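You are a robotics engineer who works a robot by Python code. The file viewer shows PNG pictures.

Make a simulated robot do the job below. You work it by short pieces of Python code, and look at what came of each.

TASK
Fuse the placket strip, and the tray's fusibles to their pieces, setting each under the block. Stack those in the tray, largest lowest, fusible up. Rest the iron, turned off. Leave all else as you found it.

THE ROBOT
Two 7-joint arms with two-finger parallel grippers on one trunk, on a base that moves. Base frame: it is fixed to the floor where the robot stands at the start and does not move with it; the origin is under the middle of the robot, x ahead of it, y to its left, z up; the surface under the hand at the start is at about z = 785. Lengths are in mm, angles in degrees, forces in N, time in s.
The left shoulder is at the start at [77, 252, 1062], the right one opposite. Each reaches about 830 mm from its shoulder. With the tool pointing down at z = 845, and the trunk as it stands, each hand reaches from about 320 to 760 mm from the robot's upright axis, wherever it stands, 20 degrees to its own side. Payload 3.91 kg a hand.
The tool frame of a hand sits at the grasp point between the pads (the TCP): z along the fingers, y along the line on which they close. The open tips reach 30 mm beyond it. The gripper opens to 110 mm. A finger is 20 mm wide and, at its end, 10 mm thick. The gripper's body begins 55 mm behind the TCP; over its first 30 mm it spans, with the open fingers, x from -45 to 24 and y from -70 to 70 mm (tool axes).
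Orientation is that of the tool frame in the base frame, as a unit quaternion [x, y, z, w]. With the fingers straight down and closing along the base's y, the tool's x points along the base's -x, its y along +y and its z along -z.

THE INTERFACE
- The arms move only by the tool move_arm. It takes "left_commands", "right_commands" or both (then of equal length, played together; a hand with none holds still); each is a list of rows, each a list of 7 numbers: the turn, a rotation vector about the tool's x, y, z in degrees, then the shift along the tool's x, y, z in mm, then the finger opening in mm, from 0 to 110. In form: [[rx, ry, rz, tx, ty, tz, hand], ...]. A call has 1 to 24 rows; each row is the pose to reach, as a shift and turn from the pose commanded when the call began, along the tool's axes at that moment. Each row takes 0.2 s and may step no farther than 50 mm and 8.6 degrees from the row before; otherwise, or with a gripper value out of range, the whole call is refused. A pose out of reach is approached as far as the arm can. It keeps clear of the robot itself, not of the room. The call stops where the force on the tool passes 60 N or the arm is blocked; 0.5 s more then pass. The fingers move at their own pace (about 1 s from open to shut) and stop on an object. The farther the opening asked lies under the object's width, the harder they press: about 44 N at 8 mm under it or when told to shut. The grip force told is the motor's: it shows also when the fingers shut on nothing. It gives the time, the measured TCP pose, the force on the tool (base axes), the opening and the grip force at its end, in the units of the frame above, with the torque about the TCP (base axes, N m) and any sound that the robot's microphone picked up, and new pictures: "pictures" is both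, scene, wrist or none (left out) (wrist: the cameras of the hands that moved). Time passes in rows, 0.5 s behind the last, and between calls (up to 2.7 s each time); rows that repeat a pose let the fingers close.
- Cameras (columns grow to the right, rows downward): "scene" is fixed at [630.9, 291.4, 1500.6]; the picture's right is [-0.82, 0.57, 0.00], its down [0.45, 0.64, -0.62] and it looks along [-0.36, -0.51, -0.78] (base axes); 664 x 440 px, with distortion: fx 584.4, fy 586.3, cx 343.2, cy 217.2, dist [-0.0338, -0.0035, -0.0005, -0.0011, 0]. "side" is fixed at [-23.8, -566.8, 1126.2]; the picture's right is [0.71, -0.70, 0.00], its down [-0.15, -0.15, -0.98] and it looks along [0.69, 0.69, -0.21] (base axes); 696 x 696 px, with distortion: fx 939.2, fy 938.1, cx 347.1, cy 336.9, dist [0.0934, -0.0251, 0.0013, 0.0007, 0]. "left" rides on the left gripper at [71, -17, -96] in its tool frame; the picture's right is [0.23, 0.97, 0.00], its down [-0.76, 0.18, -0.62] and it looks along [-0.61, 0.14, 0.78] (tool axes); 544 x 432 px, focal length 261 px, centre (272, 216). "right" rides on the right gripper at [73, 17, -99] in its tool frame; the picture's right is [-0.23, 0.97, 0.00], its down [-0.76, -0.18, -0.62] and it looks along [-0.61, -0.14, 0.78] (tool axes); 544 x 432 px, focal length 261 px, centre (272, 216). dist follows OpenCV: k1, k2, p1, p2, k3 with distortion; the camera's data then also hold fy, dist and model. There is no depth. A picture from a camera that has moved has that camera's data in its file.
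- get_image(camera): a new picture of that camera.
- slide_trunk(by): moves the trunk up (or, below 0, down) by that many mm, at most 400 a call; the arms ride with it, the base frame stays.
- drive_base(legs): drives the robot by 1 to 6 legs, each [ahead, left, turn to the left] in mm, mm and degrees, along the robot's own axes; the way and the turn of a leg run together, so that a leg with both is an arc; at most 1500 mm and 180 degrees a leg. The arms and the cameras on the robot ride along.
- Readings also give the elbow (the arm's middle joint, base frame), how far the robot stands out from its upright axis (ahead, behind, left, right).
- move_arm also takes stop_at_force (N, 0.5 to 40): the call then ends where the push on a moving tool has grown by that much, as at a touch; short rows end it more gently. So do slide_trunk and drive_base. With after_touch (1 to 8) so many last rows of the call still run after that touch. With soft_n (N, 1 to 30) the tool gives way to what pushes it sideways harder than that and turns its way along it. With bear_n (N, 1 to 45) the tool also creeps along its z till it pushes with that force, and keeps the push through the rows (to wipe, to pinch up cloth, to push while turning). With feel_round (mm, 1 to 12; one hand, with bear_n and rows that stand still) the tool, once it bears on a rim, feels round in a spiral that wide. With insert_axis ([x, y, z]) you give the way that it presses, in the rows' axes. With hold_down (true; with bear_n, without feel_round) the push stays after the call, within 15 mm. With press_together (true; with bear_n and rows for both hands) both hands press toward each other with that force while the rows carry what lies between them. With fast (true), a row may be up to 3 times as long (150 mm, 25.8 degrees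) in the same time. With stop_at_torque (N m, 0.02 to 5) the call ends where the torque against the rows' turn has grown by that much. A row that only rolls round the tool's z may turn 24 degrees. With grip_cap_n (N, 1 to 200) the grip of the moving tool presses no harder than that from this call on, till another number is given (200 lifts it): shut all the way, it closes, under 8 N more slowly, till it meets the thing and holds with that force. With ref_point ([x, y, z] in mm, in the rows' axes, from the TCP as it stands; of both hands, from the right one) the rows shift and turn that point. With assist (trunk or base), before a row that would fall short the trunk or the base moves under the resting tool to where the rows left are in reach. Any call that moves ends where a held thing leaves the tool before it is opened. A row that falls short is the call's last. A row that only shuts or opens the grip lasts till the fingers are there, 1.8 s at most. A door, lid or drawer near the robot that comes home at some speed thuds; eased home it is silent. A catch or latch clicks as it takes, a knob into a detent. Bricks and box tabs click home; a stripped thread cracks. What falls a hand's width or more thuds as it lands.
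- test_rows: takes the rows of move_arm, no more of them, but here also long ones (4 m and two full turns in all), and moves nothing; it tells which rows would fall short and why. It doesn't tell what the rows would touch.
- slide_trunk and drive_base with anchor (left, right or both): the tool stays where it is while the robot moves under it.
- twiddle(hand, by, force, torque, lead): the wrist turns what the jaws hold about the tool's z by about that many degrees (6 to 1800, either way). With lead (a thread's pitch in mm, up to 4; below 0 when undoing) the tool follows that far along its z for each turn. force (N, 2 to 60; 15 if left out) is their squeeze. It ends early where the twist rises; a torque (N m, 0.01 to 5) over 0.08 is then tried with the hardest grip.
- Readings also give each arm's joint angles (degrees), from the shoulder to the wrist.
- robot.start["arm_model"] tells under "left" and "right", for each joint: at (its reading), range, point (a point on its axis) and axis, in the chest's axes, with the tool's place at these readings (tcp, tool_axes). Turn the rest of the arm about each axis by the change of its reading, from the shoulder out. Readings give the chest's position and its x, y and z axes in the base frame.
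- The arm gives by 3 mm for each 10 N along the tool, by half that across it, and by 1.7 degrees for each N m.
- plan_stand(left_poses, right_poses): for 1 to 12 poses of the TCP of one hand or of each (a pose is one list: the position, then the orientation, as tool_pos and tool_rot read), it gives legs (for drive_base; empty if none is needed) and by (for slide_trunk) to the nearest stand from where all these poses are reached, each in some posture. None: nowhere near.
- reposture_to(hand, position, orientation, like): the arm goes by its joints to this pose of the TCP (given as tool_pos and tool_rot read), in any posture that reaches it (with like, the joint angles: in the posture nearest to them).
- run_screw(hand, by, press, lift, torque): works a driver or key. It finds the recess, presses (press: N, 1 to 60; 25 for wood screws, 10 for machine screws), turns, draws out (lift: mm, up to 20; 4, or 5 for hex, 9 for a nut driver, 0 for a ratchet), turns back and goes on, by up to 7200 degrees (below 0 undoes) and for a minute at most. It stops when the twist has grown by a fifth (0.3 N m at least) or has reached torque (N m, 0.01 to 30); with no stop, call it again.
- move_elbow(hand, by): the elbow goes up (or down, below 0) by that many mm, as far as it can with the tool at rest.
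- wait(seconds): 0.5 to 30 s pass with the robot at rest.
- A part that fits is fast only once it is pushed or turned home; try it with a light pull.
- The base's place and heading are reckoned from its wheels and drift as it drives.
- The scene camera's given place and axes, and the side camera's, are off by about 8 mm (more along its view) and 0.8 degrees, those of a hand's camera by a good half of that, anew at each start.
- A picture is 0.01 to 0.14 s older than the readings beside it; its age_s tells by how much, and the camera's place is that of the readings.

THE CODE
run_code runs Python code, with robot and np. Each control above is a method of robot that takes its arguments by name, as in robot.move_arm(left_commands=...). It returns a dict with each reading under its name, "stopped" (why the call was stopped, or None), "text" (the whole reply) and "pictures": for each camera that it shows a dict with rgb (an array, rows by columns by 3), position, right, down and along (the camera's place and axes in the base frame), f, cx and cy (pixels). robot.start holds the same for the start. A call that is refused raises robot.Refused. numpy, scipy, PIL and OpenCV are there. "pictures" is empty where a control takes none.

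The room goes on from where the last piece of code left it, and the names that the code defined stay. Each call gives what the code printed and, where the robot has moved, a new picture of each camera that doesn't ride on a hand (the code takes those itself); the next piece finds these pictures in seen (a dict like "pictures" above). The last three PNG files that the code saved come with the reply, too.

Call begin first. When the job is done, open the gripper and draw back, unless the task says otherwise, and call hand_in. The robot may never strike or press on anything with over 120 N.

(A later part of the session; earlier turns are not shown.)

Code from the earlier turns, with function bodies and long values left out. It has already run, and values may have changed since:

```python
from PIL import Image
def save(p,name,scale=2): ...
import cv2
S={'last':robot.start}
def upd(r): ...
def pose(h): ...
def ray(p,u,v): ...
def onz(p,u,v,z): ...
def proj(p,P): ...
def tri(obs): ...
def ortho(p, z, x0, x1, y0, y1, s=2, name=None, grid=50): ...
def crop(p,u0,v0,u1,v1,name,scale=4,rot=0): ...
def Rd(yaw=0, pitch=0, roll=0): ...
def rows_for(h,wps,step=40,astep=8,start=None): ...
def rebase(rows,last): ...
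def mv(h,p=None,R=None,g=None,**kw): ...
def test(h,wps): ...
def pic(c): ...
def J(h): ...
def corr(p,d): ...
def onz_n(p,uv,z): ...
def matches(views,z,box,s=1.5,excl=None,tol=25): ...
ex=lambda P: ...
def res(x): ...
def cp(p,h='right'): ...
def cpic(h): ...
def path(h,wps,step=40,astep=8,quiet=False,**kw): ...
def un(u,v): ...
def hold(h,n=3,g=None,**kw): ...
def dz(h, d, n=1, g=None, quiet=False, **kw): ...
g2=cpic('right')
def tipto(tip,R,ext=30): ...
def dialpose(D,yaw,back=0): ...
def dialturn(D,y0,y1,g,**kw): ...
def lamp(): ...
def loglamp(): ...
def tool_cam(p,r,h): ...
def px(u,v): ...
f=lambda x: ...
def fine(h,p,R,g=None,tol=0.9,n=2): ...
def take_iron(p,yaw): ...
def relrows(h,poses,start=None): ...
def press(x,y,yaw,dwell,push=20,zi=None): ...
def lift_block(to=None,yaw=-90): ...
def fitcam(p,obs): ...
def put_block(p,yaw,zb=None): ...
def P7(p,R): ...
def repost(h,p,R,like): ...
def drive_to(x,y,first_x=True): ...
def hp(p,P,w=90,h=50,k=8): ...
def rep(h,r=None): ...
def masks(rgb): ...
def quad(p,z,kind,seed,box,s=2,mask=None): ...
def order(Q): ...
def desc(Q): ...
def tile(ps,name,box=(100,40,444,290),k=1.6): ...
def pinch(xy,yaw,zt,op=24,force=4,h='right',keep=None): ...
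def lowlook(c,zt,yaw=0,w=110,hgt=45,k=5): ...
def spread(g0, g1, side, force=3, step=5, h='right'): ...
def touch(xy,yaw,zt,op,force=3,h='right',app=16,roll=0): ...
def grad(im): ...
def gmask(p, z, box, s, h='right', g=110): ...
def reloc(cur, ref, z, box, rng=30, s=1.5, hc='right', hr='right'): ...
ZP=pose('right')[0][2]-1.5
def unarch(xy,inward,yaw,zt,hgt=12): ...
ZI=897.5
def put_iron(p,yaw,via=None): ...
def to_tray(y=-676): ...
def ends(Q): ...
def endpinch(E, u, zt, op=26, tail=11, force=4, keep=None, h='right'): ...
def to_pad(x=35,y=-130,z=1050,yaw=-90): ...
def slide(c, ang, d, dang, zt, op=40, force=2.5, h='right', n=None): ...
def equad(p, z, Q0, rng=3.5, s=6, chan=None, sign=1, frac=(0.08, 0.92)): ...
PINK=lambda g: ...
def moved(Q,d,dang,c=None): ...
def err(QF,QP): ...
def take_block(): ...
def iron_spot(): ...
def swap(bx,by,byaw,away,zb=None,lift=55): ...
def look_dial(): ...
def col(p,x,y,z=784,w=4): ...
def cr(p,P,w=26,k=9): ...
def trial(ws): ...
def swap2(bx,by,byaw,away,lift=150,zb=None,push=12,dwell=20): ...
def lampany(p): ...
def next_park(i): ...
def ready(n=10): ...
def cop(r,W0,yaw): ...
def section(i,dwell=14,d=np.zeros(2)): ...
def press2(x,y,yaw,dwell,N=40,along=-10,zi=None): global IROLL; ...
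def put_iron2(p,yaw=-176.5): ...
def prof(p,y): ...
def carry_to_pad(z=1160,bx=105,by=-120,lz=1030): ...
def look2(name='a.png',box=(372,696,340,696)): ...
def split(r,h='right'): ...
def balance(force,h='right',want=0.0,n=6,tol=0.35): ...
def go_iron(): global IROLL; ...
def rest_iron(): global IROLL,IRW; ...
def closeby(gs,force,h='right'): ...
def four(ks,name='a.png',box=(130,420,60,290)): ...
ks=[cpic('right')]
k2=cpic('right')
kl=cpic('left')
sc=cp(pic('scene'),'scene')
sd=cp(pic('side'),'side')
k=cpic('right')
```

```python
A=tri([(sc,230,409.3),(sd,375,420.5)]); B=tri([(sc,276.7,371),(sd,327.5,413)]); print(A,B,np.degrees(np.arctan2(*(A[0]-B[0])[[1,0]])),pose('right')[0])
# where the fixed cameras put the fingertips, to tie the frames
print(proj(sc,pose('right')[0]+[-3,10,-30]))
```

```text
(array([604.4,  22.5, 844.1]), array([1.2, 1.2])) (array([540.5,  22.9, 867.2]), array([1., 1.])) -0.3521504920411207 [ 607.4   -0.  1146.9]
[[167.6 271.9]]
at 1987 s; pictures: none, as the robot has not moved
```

```python
def tp(x,y,z,yaw,pit,rol=0):
    R=Rd(yaw,pit,rol); o=R.apply([0,0,30]); return (np.array([x-o[0],y-o[1],z]),R)
path('right',[tp(610,12,1125,-8,7)],step=4,astep=1.2,quiet=True); upd(robot.wait(seconds=4))
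sc=cp(pic('scene'),'scene'); sd=cp(pic('side'),'side')
r=path('right',[tp(610,12,1094,-8,7),tp(605,-108,975,-8,7)],step=10)
kl=cpic('left'); sc2=pic('scene'); sd2=pic('side')
Image.fromarray(np.hstack([cv2.resize(sc2['rgb'][220:440,100:320],None,fx=3,fy=3,interpolation=cv2.INTER_CUBIC),cv2.resize(sd2['rgb'][400:620,330:630],None,fx=3,fy=3,interpolation=cv2.INTER_CUBIC)])).save('a.png')
mv('left',[590,170,930],Rd(-90,0),100,quiet=True); kl=cpic('left')
ortho(kl,784.5,540,680,-140,80,s=4,grid=20,name='b.png')
```

```text
t=1997.8 right pos=[ 600.8 -107.5  975.8] ypr=[-8.   6.8 -0.2] F=[-0.9  0.5  0.4] T=[0.01, -0.01, -0.02] w=2.0 gf=26.4
at 1999 s; pictures: scene, side, a.png, b.png
```

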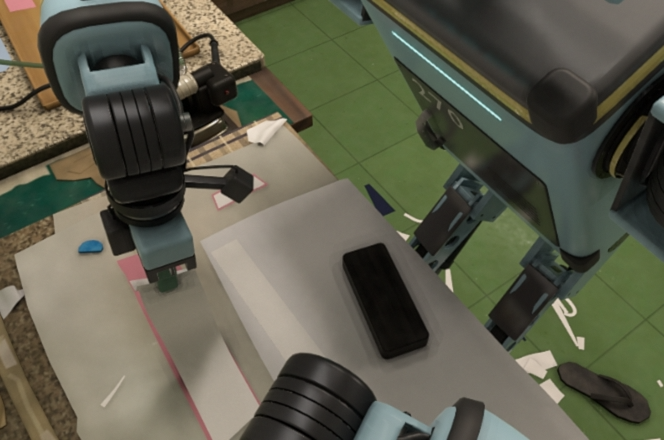

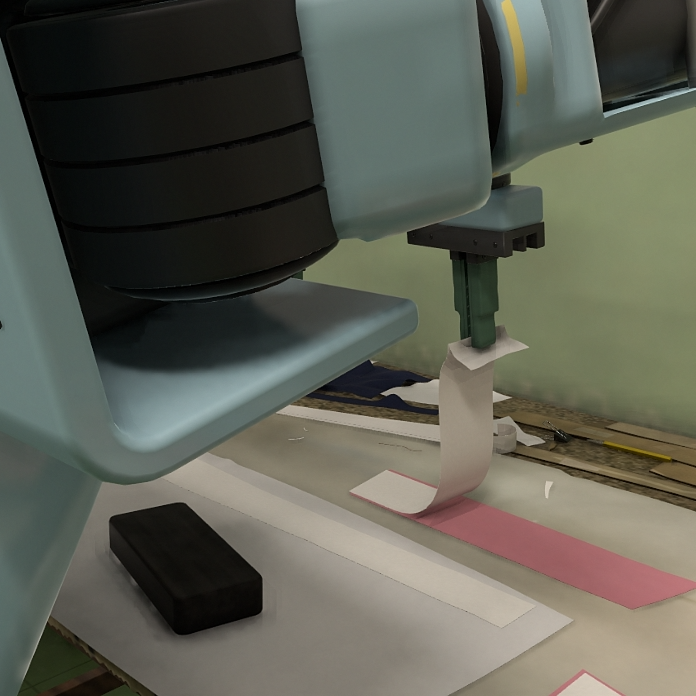

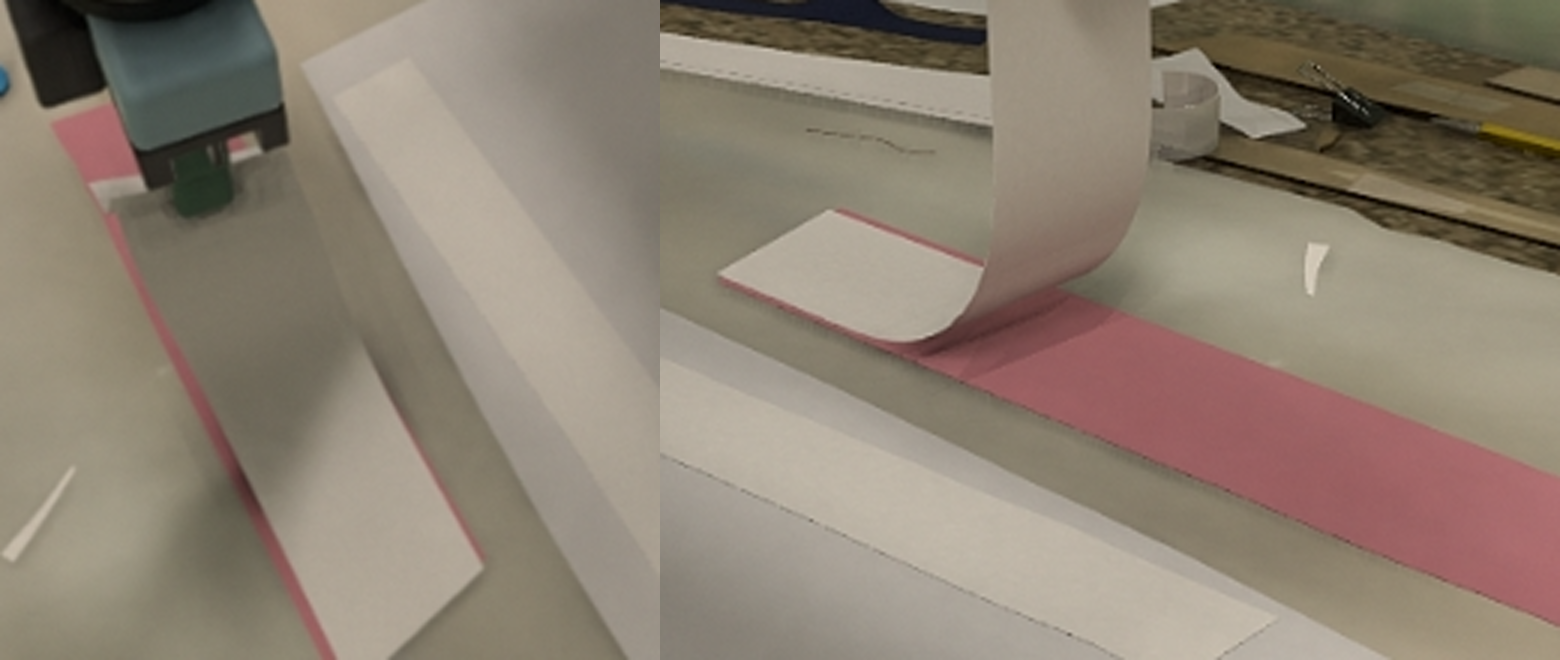

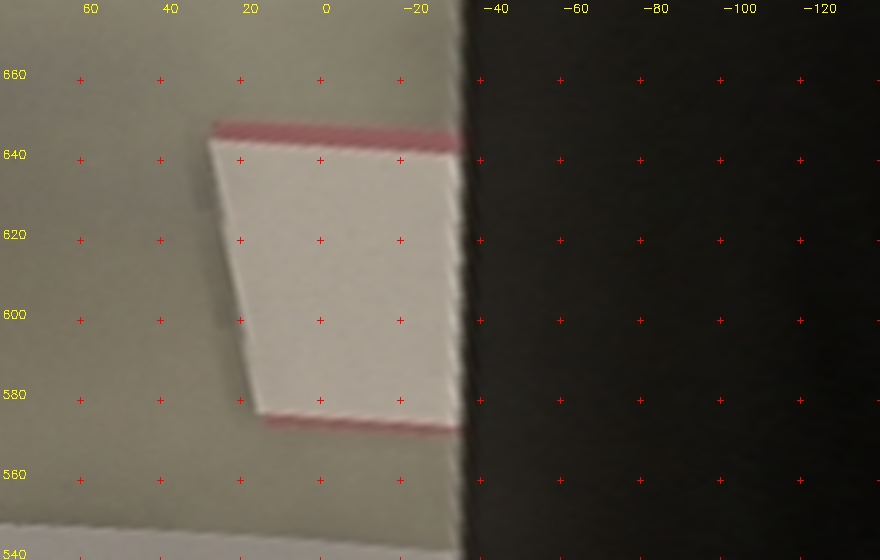

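```python
r=path('right',[tp(601.5,-192,890,-8.5,5),tp(599.5,-228,850,-9.3,2),tp(599,-238,832,-9.5,0)],step=6)
k=cpic('right'); sd2=pic('side'); kl=cpic('left')
Image.fromarray(np.hstack([cv2.resize(k['rgb'],(816,648),interpolation=cv2.INTER_CUBIC),cv2.resize(sd2['rgb'][440:656,336:696],None,fx=3,fy=3,interpolation=cv2.INTER_CUBIC)])).save('a.png')
Image.fromarray(np.hstack([ortho(kl,784.5,540,680,-35,50,s=4,grid=20),ortho(k,784.5,540,680,-310,-100,s=4,grid=20)])).save('b.png')
```

```text
t=2006.9 right pos=[ 599.7 -238.9  830.8] ypr=[-9.4  0.6  0. ] F=[ 0.3 -0.3 -0.2] T=[-0.01, -0.01, -0.02] w=2.0 gf=26.1
at 2007 s; pictures: scene, side, a.png, b.png
```

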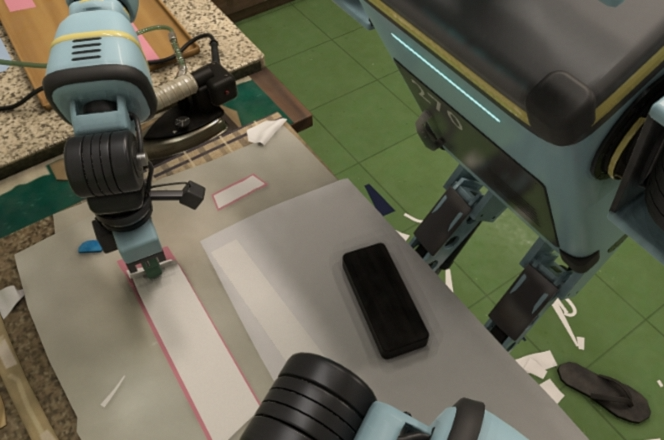

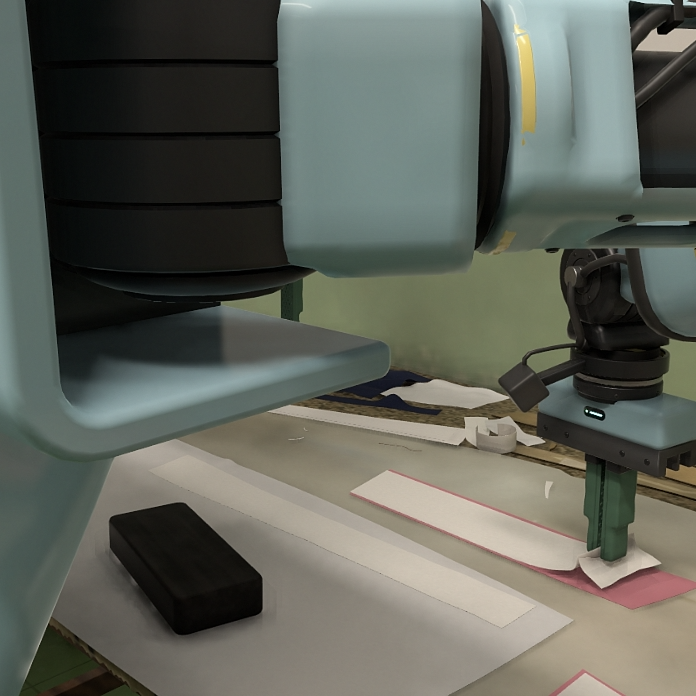

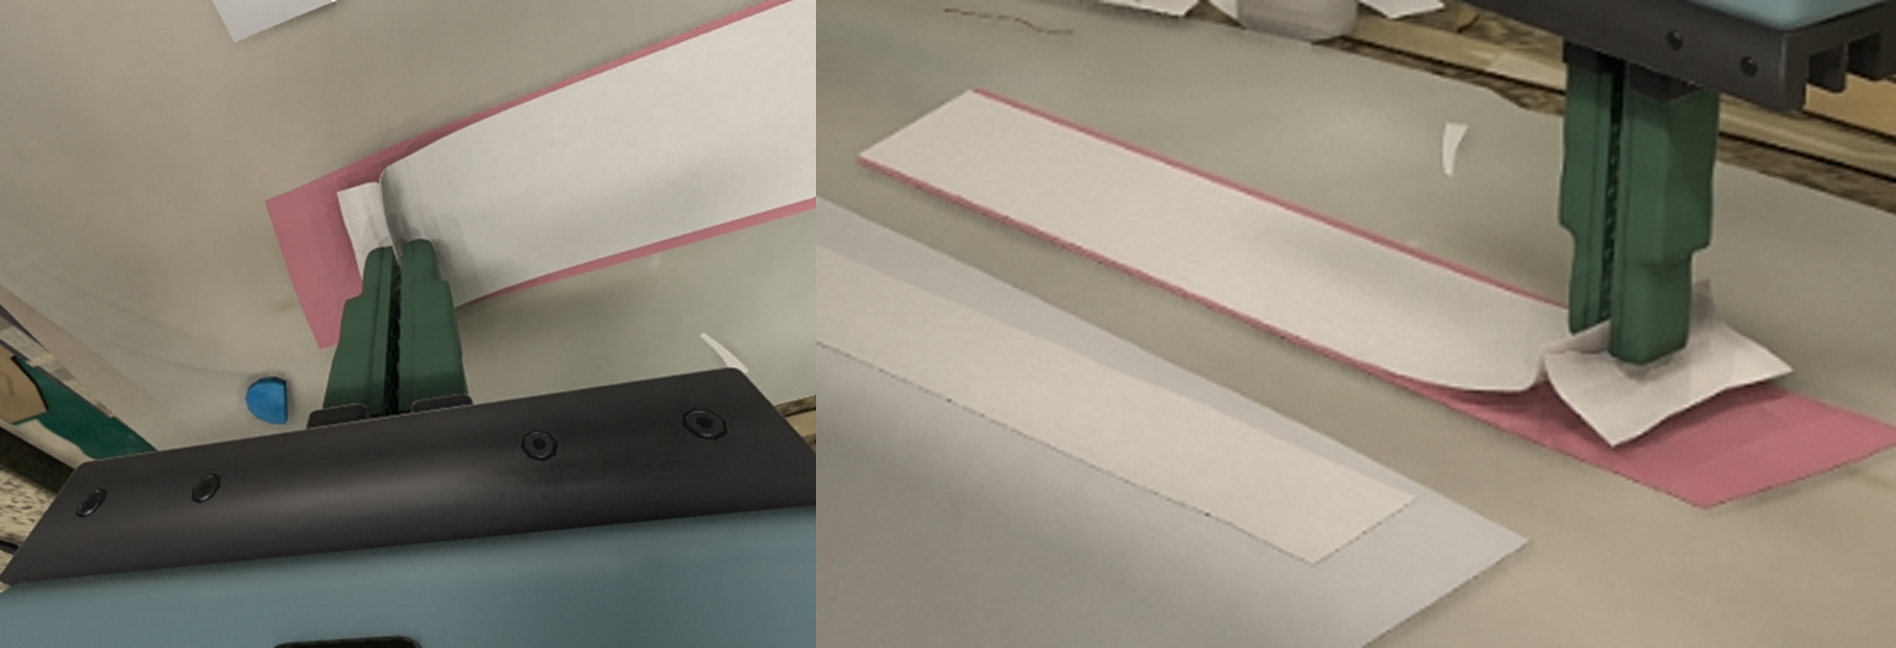

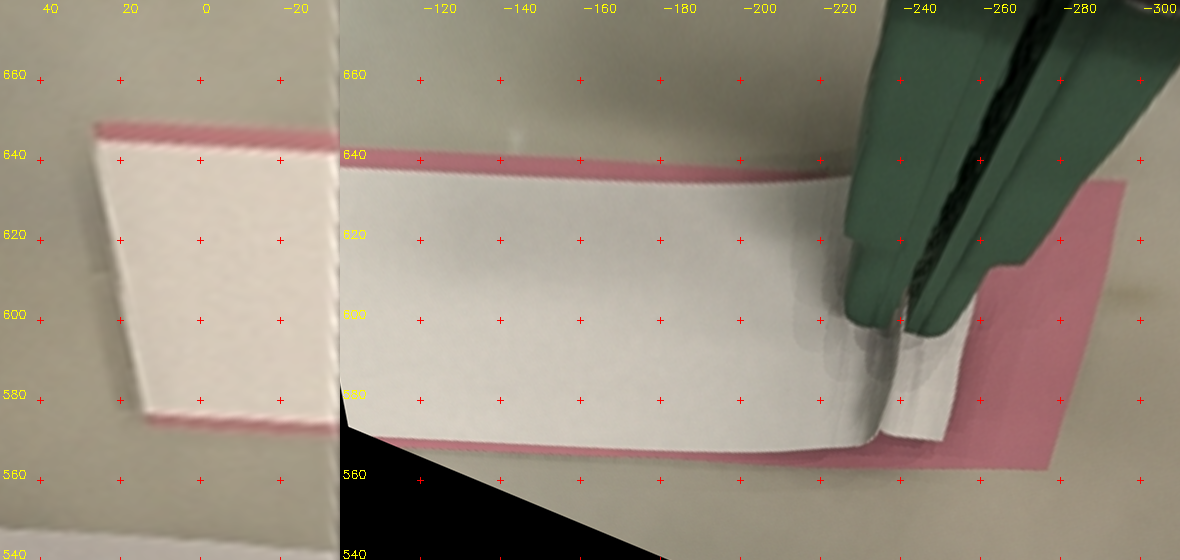

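```python
r=path('right',[tp(599.5,-242,826,-9.3,0),tp(599.5,-244.5,ZP+4,-9,0)],step=2,quiet=True)
upd(robot.move_arm(right_commands=[[0,0,0,0,0,0,0]]*3,bear_n=4)); rep('right')
ks=[cpic('right')]; kl=cpic('left')
spread(2,18,-1,force=4,step=3); ks.append(cpic('right')); print(split(S['last']))
spread(18,38,-1,force=4,step=3); ks.append(cpic('right')); print(split(S['last']))
kl2=cpic('left')
dz('right',6,2,quiet=True); dz('right',30,2,quiet=True); ks.append(cpic('right'))
four(ks,'a.png')
mv('right',[570,-225,900],Rd(0),100,quiet=True); k=cpic('right')
Image.fromarray(np.hstack([ortho(kl2,784.5,540,680,-35,50,s=4,grid=20),ortho(k,784.5,540,680,-310,-140,s=4,grid=20)])).save('b.png')
```

```text
t=2009.5 right pos=[ 600.5 -242.6  816.4] ypr=[-9.4 -0.2 -0.1] F=[-0.2 -1.   3.7] T=[-0.02, 0.02, -0.01] w=2.0 gf=25.9
t=2011.2 right pos=[ 598.6 -251.6  815.4] ypr=[-9.1 -0.4  0.1] F=[0.4 1.7 3.3] T=[0.01, -0.03, 0.05] w=17.8 gf=0.1
-0.8150097424885977
t=2013.0 right pos=[ 598.4 -261.   817.2] ypr=[-8.8 -0.1  0.2] F=[0.9 1.4 5.2] T=[-0.01, -0.02, 0.02] w=38.0 gf=0.0
-0.4203348404961646
at 2016 s; pictures: scene, side, a.png, b.png
```

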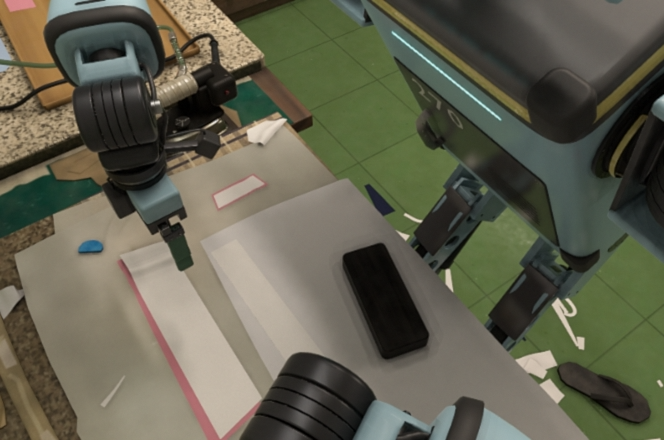

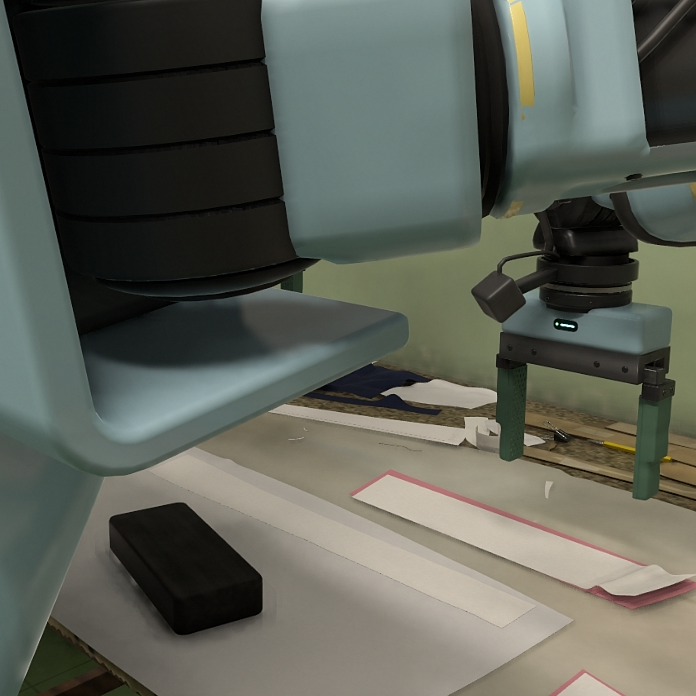

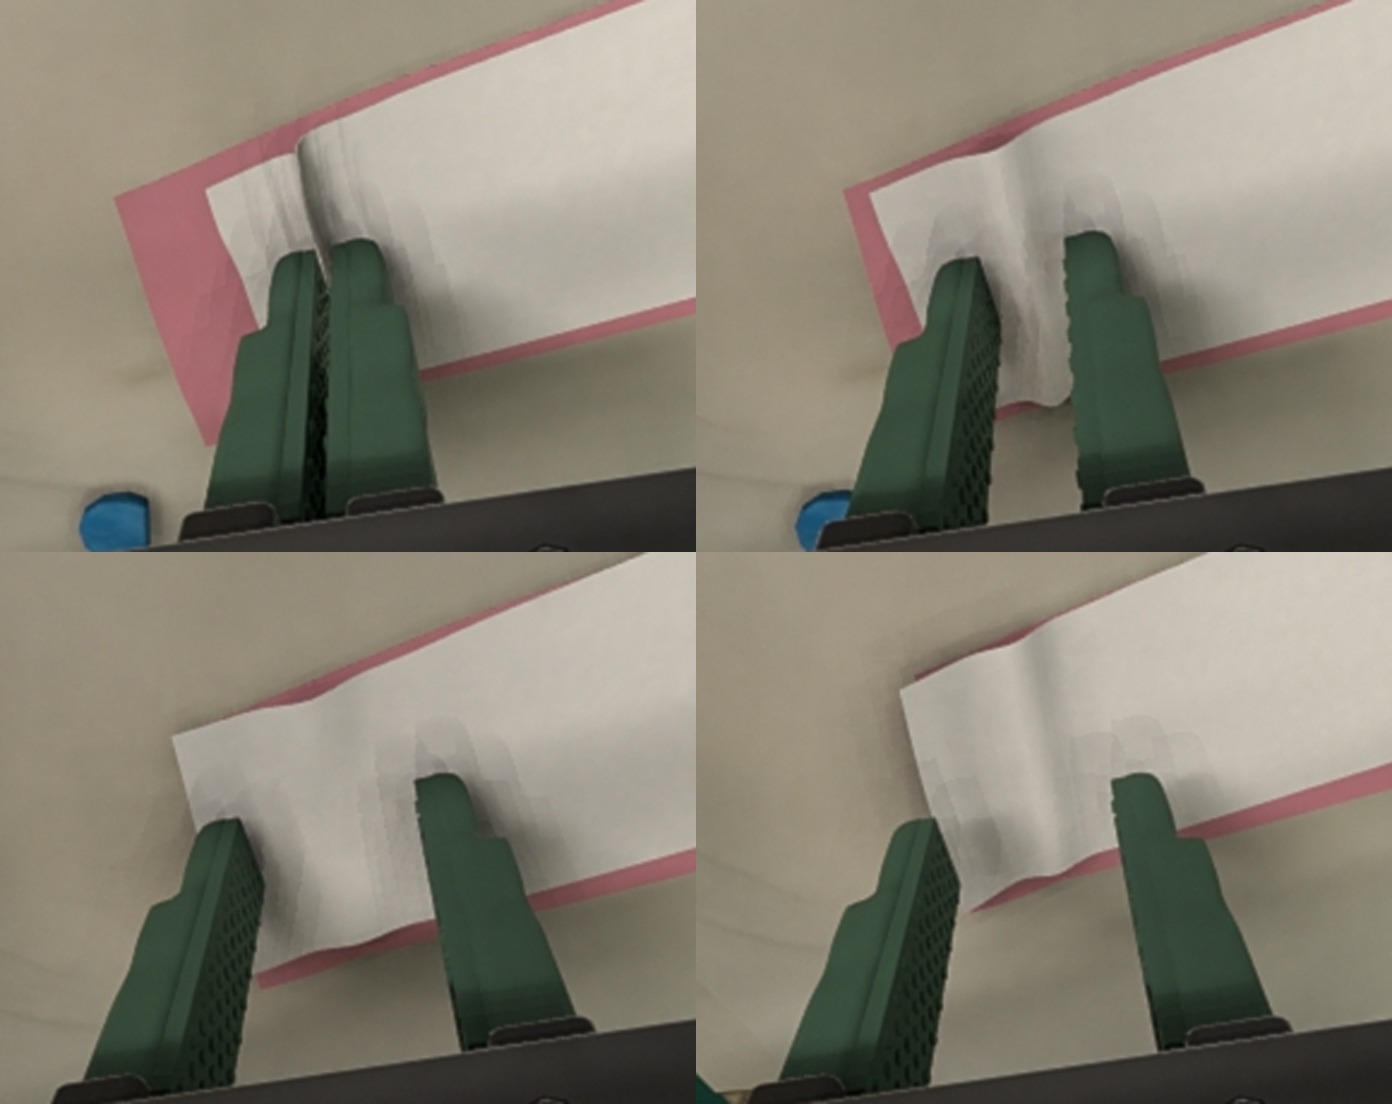

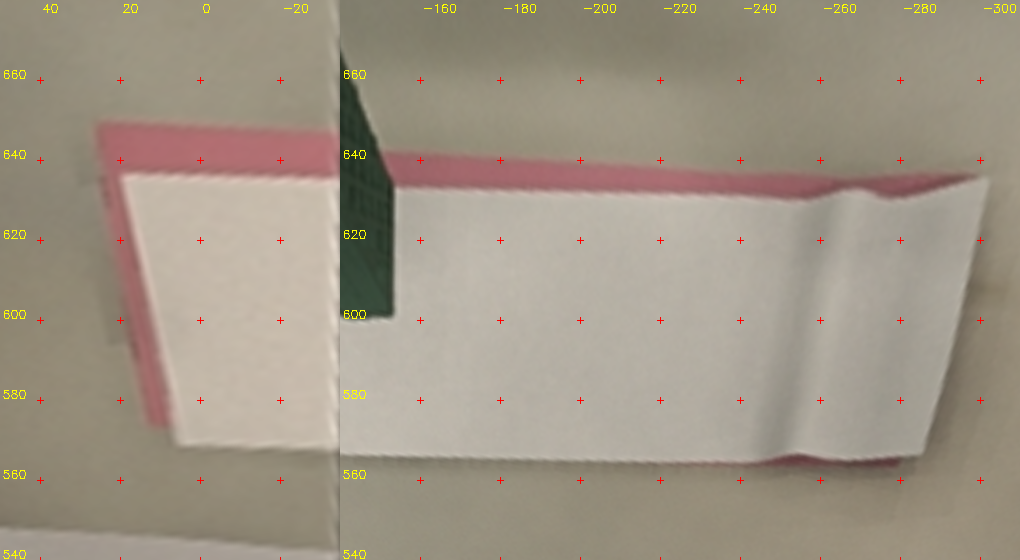

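```python
def edges(p,x0,x1,y,w=5,z=784.5,s=6):
    # returns (pink far, white far, white near, pink near) along x at station y
    im=ortho(p,z,x0,x1,y-w,y+w,s=s,grid=0).astype(float).mean(1); xs=x1-np.arange(len(im))/s
    return prof_edges(im,xs)
def edges_y(p,y0,y1,x,w=4,z=784.5,s=6):
    im=ortho(p,z,x-w,x+w,y0,y1,s=s,grid=0).astype(float).mean(0); ys=y1-np.arange(len(im))/s
    return prof_edges(im,ys)
def prof_edges(im,xs):
    pk=(im[:,0]-im[:,1])/im.sum(1); g=im[:,1]; b=im[:,2]
    gw=np.percentile(g,90); white=g>gw*0.85
    n=len(g); out=[]
    gs=cv2.GaussianBlur(g[:,None],(0,0),1.5)[:,0]; dg=np.gradient(gs)
    idx=np.where(white)[0]
    def peak(a,i0,i1):
        i0=max(i0,1); i1=min(i1,n-1)
        if i1<=i0: return np.nan
        return xs[i0+int(np.argmax(a[i0:i1]))]
    wf=peak(dg,idx[0]-14,idx[0]+10) if idx[0]>12 else np.nan
    wn=peak(-dg,idx[-1]-10,idx[-1]+14) if idx[-1]<n-12 else np.nan
    m=np.where(pk>0.075)[0]
    pf=xs[m[0]] if len(m) and m[0]<idx[0]+6 and m[0]>3 else np.nan
    pn=xs[m[-1]] if len(m) and m[-1]>idx[-1]-6 and m[-1]<n-4 else np.nan
    return np.round([pf,wf,wn,pn],1)
mv('left',[520,260,1000],Rd(-80),100,quiet=True)
def survey(ys,xr=(548,668),pos=(612,-135,1010)):
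    mv('right',list(pos),Rd(0),110,quiet=True); k=cpic('right')
    for y in ys:
        e=edges(k,xr[0],xr[1],y); print(y,e,'margins',round(e[0]-e[1],1),round(e[2]-e[3],1),'white mid',round((e[1]+e[2])/2,1))
    ortho(k,784.5,xr[0]-10,xr[1],-320,50,s=3.6,grid=0,name='a.png'); return k
kk=survey([0,-60,-120,-180,-225]); print(edges_y(kk,-30,45,610))
```

```text
code162:9: RuntimeWarning: invalid value encountered in divide
  pk=(im[:,0]-im[:,1])/im.sum(1); g=im[:,1]; b=im[:,2]
0 [649.5 636.8 569.5   nan] margins 12.7 nan white mid 603.2
-60 [646.7 635.3 568.    nan] margins 11.4 nan white mid 601.6
-120 [643.8 633.8 566.5   nan] margins 10.0 nan white mid 600.2
-180 [640.7 632.3 565.    nan] margins 8.4 nan white mid 598.6
-225 [637.8 631.2 564.    nan] margins 6.6 nan white mid 597.6
[18.3 12.   nan  nan]
at 2018 s; pictures: scene, side, a.png
```

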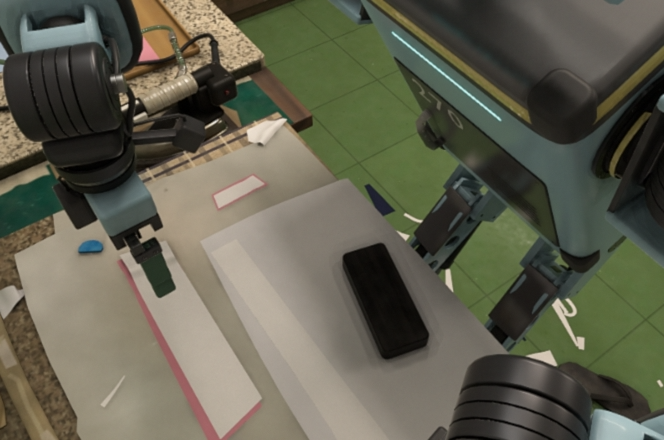

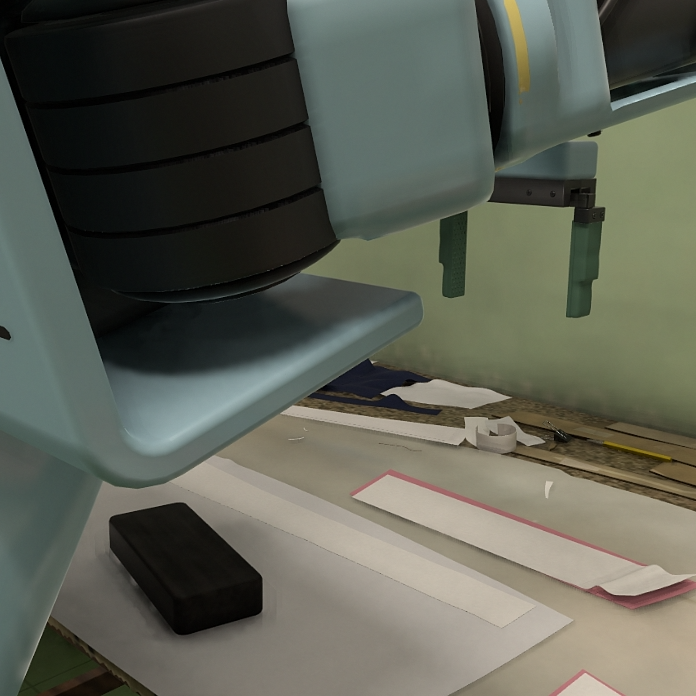

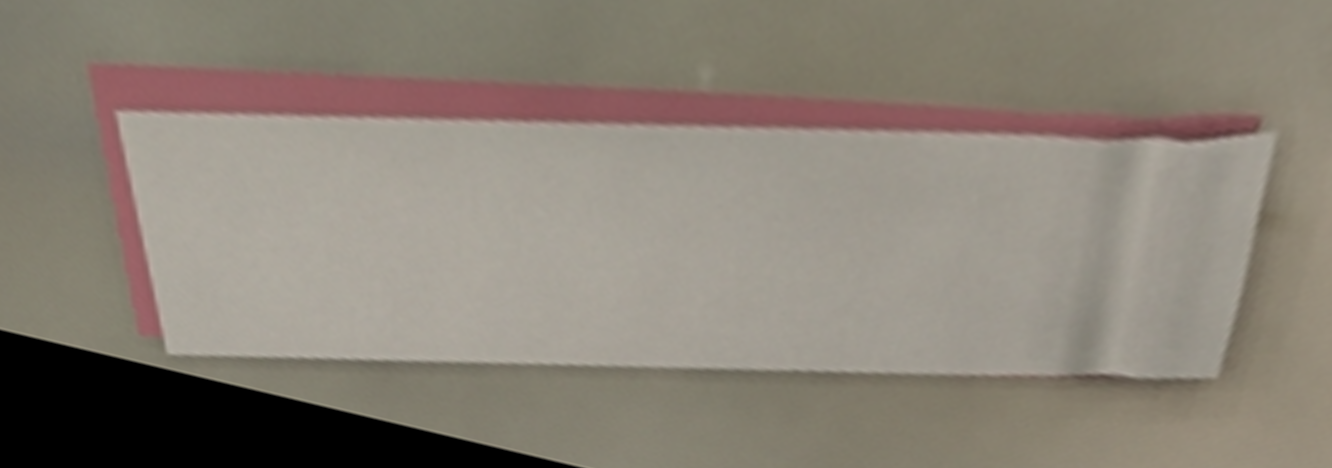

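```python
def slide2(c,ang,d,dang,zt,op=90,force=3,n=None):
    mv('right',[c[0],c[1],zt+45],Rd(ang-90),op,quiet=True); hold('right',2,op) if abs(S['last']['right_gripper_width']-op)>2 else None
    touch(c,ang-90,zt,op,force,app=10); balance(force+1,tol=0.5)
    p0,Ra=pose('right'); n=n or max(4,int(np.ceil(max(np.hypot(*d)/1.5,abs(dang)/0.5))))
    rows=[]
    for i in range(1,n+1):
        t=Ra.inv().apply([d[0]*i/n,d[1]*i/n,0]); rows.append([0,0,float(-dang*i/n),float(t[0]),float(t[1]),0,float(op)])
    rows.append(rows[-1])
    upd(robot.move_arm(right_commands=rows,bear_n=force)); rep('right')
    dz('right',4,2,quiet=True); dz('right',20,2,quiet=True)
slide2([600,-110],88.5,[6.4,5.4],-1.45,ZP+1)
kk=survey([0,-60,-120,-180,-225]); print(edges_y(kk,-30,45,615))
```

```text
t=2024.0 right pos=[ 597.8 -107.7  816.7] ypr=[-1.5 -0.2 -0. ] F=[-1.2 -1.2  5.2] T=[0.03, -0.01, 0.0] w=90.2 gf=0.0
split [0.14] t=2025.0 right pos=[ 597.7 -107.7  816.7] ypr=[-1.5 -0.2 -0. ] F=[-1.1 -1.8  5.1] T=[-0.02, 0.01, 0.02] w=90.2 gf=0.0
t=2026.8 right pos=[ 605.7 -103.2  816.3] ypr=[-3.3 -0.1 -0.1] F=[ 0.5 -0.1  3.6] T=[0.07, -0.02, 0.02] w=90.2 gf=0.1
0 [648.2 645.  578.  573.7] margins 3.2 4.3 white mid 611.5
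-60 [645.7 641.8 574.7 570.8] margins 3.9 3.9 white mid 608.2
-120 [642.8 638.7 571.5 568. ] margins 4.1 3.5 white mid 605.1
-180 [639.8 635.3 568.2 565.7] margins 4.5 2.5 white mid 601.8
-225 [637.  633.  566.2 563. ] margins 4.0 3.2 white mid 599.6
[19.7 17.2  nan  nan]
at 2030 s; pictures: scene, side, a.png
```

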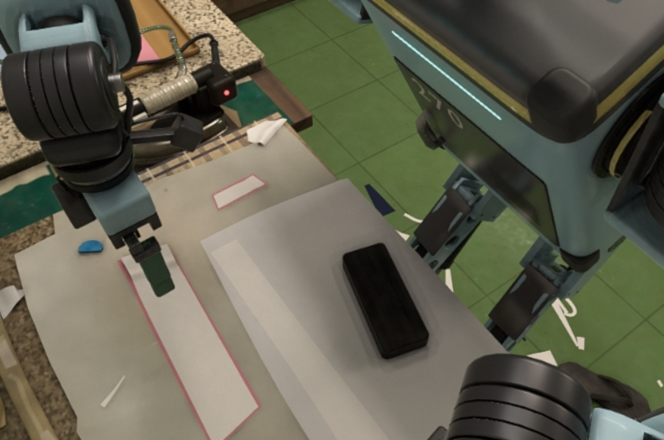

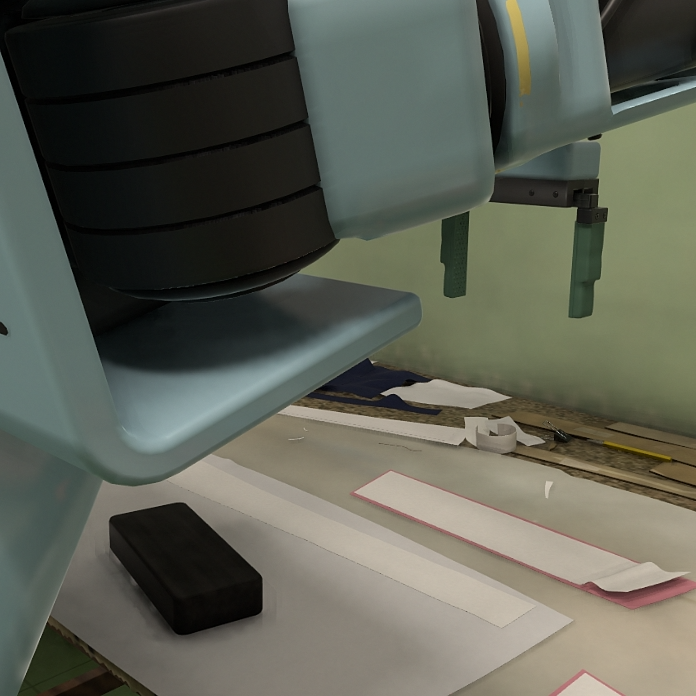

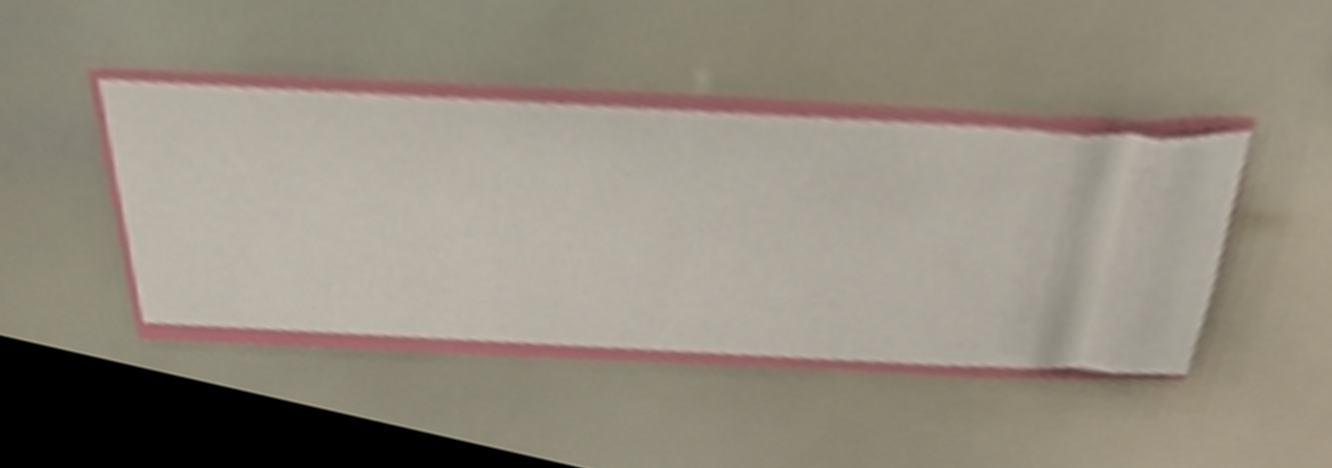

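```python
slide2([603,-150],87,[0.7,0],0.35,ZP+1,n=4)
mv('right',[598,-262,ZP+45],Rd(-3),0,quiet=True); hold('right',3,0)
touch([598,-266],-3,ZP+1,0,4,app=22)
k1=cpic('right'); hold('right',5,0)
dz('right',6,2,quiet=True); dz('right',30,2,quiet=True)
kk=survey([0,-60,-120,-180,-225]); print(edges_y(kk,-30,45,615))
ortho(k1,784.5,540,660,-320,-190,s=5,grid=0,name='b.png')
```

```text
t=2035.7 right pos=[ 603.1 -149.5  815.7] ypr=[-2.9  0.1  0. ] F=[-0.5  0.2  3.6] T=[-0.07, 0.04, 0.02] w=89.7 gf=0.1
split [-0.4] t=2036.7 right pos=[ 603.1 -149.5  815.7] ypr=[-2.9  0.1  0. ] F=[0.  0.2 4.4] T=[-0.08, 0.04, 0.01] w=89.7 gf=0.6
t=2037.9 right pos=[ 603.4 -149.3  815.7] ypr=[-2.9  0.1  0. ] F=[-1.1  0.3  3. ] T=[-0.05, 0.05, 0.0] w=89.7 gf=0.2
t=2041.1 right pos=[ 599.2 -260.3  859.1] ypr=[-2.9  0.1  0. ] F=[0.3 0.5 0. ] T=[0.01, 0.02, -0.03] w=0.2 gf=30.9
t=2045.8 right pos=[ 596.2 -265.5  816.6] ypr=[-2.7  0.3  0. ] F=[-1.6 -1.3  6. ] T=[-0.06, 0.06, 0.01] w=0.2 gf=31.0
t=2046.9 right pos=[ 596.2 -265.5  816.6] ypr=[-2.7  0.3  0. ] F=[-0.9 -0.6  5. ] T=[-0.02, 0.03, 0.0] w=0.2 gf=31.4
0 [649.2 646.3 578.8 574. ] margins 2.9 4.8 white mid 612.6
-60 [646.3 642.8 575.3 571.2] margins 3.5 4.1 white mid 609.0
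-120 [643.5 639.5 572.  568.5] margins 4.0 3.5 white mid 605.8
-180 [640.5 636.2 568.5 566. ] margins 4.3 2.5 white mid 602.4
-225 [637.7 633.5 566.3 563.3] margins 4.2 3.0 white mid 599.9
[20.3 19.2  nan  nan]
at 2050 s; pictures: scene, side, a.png, b.png
```

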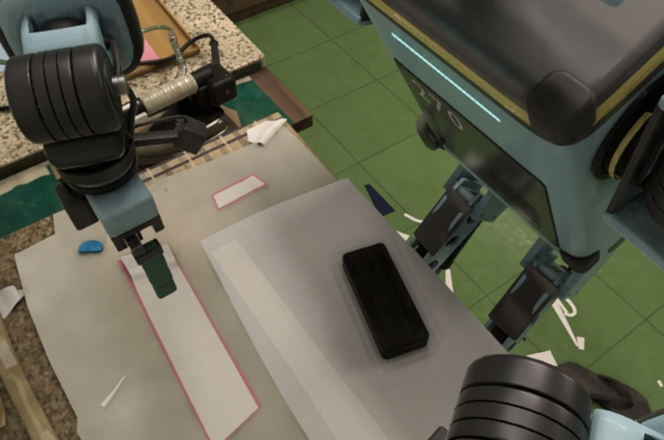

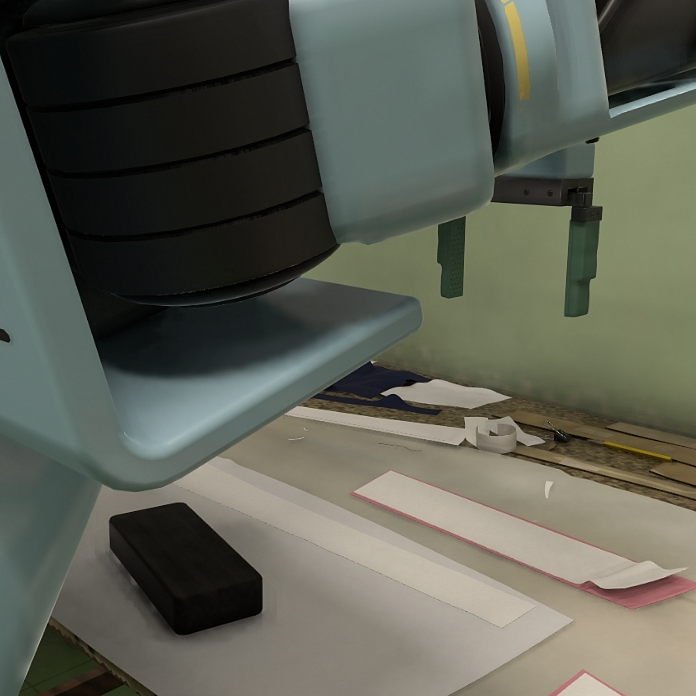

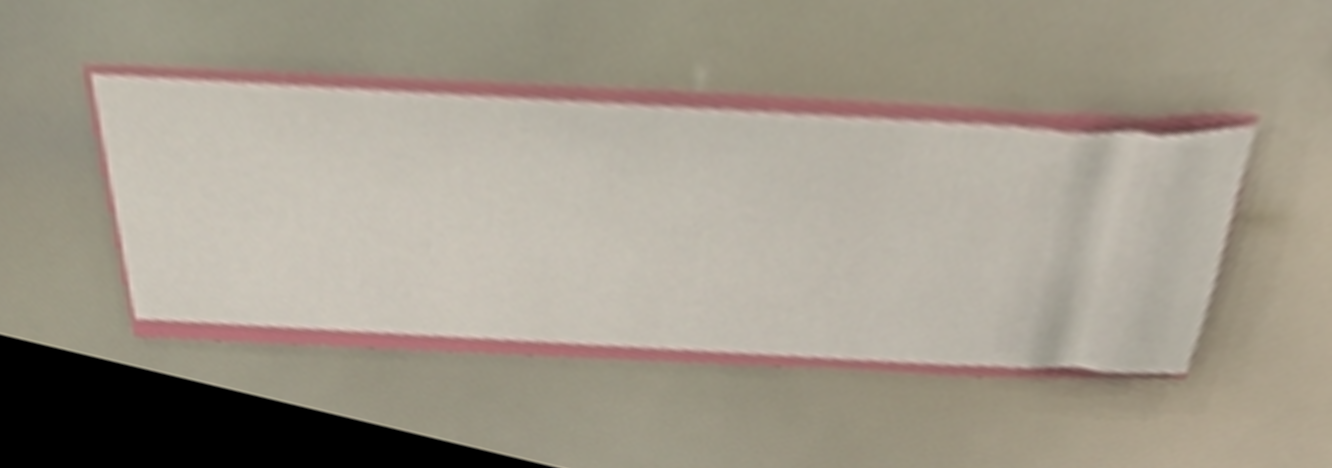

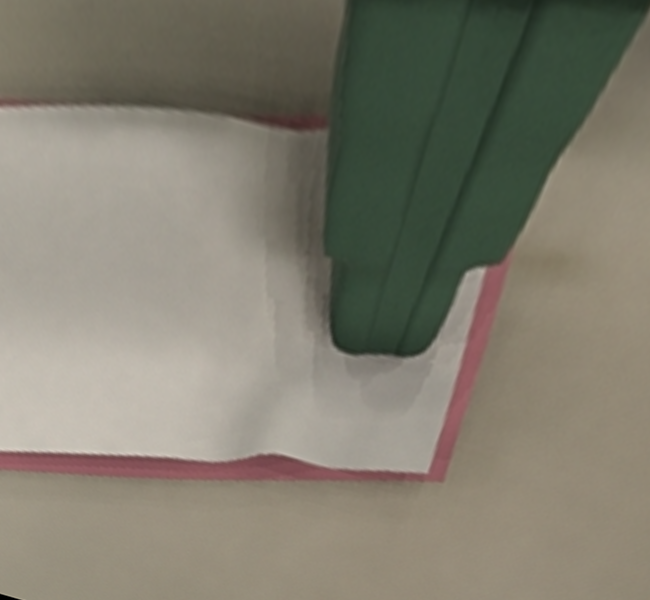

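```python
mv('right',[560,-330,1020],Rd(-60),60,quiet=True)
mv('left',[480,200,1010],Rd(-70),100,quiet=True)
drive_to(28,-105)
mv('right',[520,-270,950],Rd(-90),60,quiet=True); q=cpic('right')
OFF=reloc(q,g2,782,(440,535,-262,-180))[0]; print(OFF)
mv('right',[520,-330,1010],Rd(-90),60,quiet=True)
ok=take_block(); print(ok)
if ok:
    mv('left',[470,120,900],Rd(-95),quiet=True)
    drive_to(108,-105)
    mv('right',[520,-270,950],Rd(-90),60,quiet=True); q=cpic('right')
    OFF=reloc(q,g2,782,(440,535,-262,-180))[0]; print(OFF)
    mv('left',[608,262,872],Rd(-93),quiet=True); J('left')
    mv('right',[590,-200,1000],Rd(-30),110,quiet=True)
    kk=survey([0,-120,-225]); print(edges_y(kk,-30,45,615),edges_y(kk,-330,-260,615))
```

```text
base [28.6, -105.9, -1.6] None
[ 4.7 -4.7]
block {'c': array([363.1, -11.2]), 'ang': 73.86, 'L': 160.5, 'l': 160.3, 'W': 64.2}
t=2064.5 left pos=[363.8 -10.5 817.3] ypr=[-106.2   -0.1   -0.1] F=[ 0.5 -1.1  0.1] T=[-0.01, -0.01, 0.02] w=65.8 gf=44.1
t=2065.5 left pos=[363.2  -9.4 868.1] ypr=[-106.2   -0.    -0.3] F=[-0.1 -0.9 -3.1] T=[-0.01, -0.02, -0.02] w=65.8 gf=43.7
True
base [106.0, -102.3, 0.0] None
[ 4.7 -2.7]
left [105.6, 63.2, -83.3, 102.0, 83.2, -86.3, -54.6] elbow [350.2, 431.9, 1082.1] chest [159.4, -104.8, 1127.3] base [106.2, -102.2, 0.0]
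0 [649.5 646.7 579.2 574.3] margins 2.8 4.9 white mid 613.0
-120 [644.2 640.  572.5 569. ] margins 4.2 3.5 white mid 606.2
-225 [638.3 634.2 567.  564. ] margins 4.1 3.0 white mid 600.6
[21.3 19.5  nan  nan] [nan nan nan nan]
at 2074 s; pictures: scene, side, a.png
```

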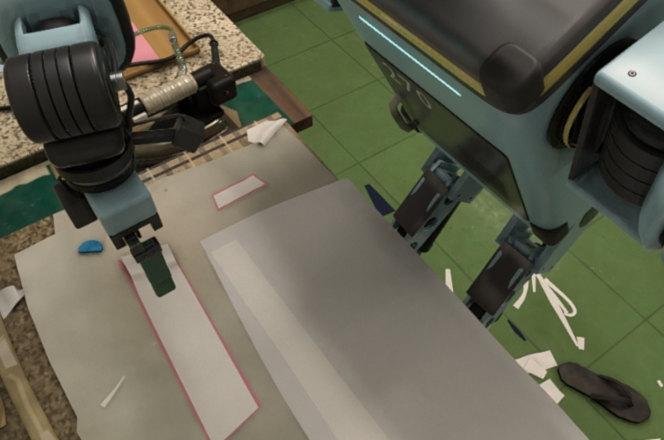

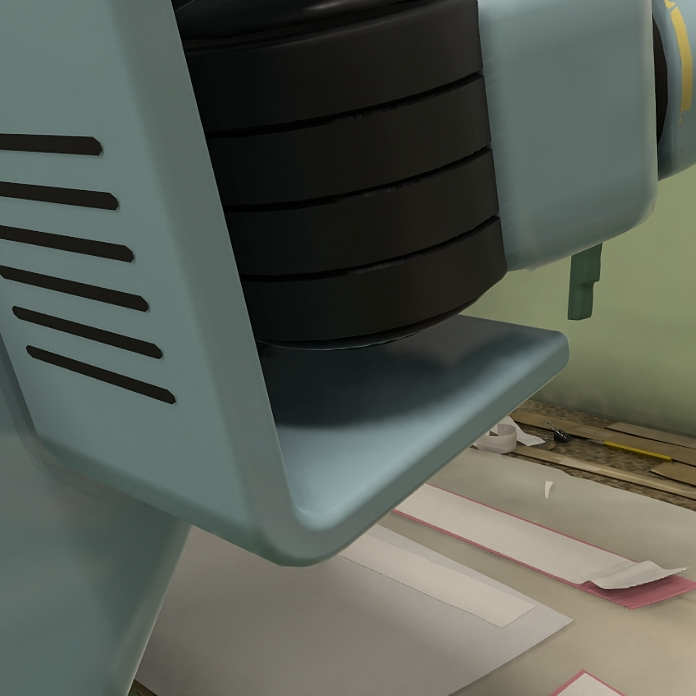

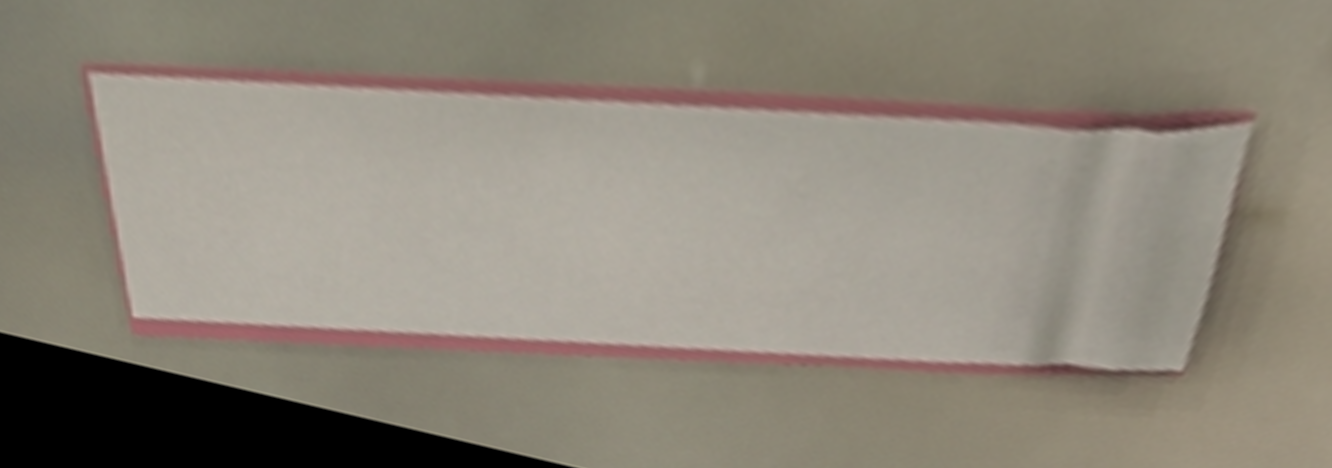

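```python
def cx(y): return 613+0.0555*y
SEC=[(-182,-182),(-262,-232),(-101,-101),(-20,-40)]
IY=-170; BYAW=-93.2
for yc,yb in SEC:
    x=cx(yc)+11
    test('right',[([x,yc+2,1030],Rd(IY)),([x,yc+2,885],Rd(IY)),([x,yc+2,950],Rd(IY)),([x-40,yc-283,1040],Rd(IY))])
mv('right',[560,-400,1020],Rd(-90),58,quiet=True)
for yc,yb in SEC:
    test('left',[([cx(yb),yb+278,872],Rd(BYAW)),([cx(yb),yb,813],Rd(BYAW))])
def reblock(dx,byaw,dwell,push=12):
    dz('left',14,1,quiet=True)
    p,_=pose('left'); zb=S['zb']; e=Rd(byaw).apply([0,1,0])*dx; q=np.array([p[0]+e[0],p[1]+e[1],0])
    r=upd(robot.move_arm(left_commands=relrows('left',[(q+[0,0,zb+z],Rd(byaw),0) for z in (9,7,1,-2,-4)])))
    for i in range(2):
        f=r['left_wrist_force'][2]
        if f>push-3: break
        r=dz('left',-float(np.clip((push-f)*0.3,1,4)),1,quiet=True)
    r=upd(robot.wait(seconds=dwell)); rep('left',r)
def psec(yc,yb,dwell=14,wide=5):
    mv('left',[cx(yb),yb+278,872],Rd(BYAW),quiet=True)
    ready()
    x,y=cx(yc)+11,yc+2
    if mv('right',[x,y,1030],Rd(IY),step=20,quiet=True)['bad']: return False
    if mv('right',[x,y,ZI+40],Rd(IY),step=25,quiet=True)['bad']: return False
    tc=press2(x,y,IY,dwell,zi=ZI+0.5); print('contact',round(tc,1))
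    S['pp']=pic('scene'); S['pq']=pic('side')
    ok=swap2(cx(yb)-1+wide,yb,BYAW,[-40,-282],lift=140,dwell=(4 if wide else 20))
    if ok and wide:
        reblock(-2*wide,BYAW,7); reblock(2*wide,BYAW,6)
    if ok: dz('left',8,2,quiet=True); dz('left',48,2,quiet=True)
    return ok
print(go_iron())
```

```text
every row is in reach
every row is in reach
every row is in reach
every row is in reach
every row is in reach
every row is in reach
every row is in reach
every row is in reach
t=2086.1 right pos=[ 425.4 -520.8  848.1] ypr=[-176.7    0.     0.2] F=[-0.8  1.1 -0.2] T=[0.0, -0.01, 0.02] w=57.5 gf=0.1
t=2086.8 right pos=[ 426.2 -524.1  847.4] ypr=[-176.4    0.1    0.2] F=[ 1.9 -4.4  1.4] T=[-0.03, -0.06, 0.03] w=31.2 gf=44.3
t=2089.7 right pos=[ 425.2 -521.9  947.4] ypr=[-176.    -0.2    0.2] F=[  0.9   0.2 -20. ] T=[0.08, -0.18, 0.25] w=31.2 gf=43.7
True
at 2092 s; pictures: scene, side
```

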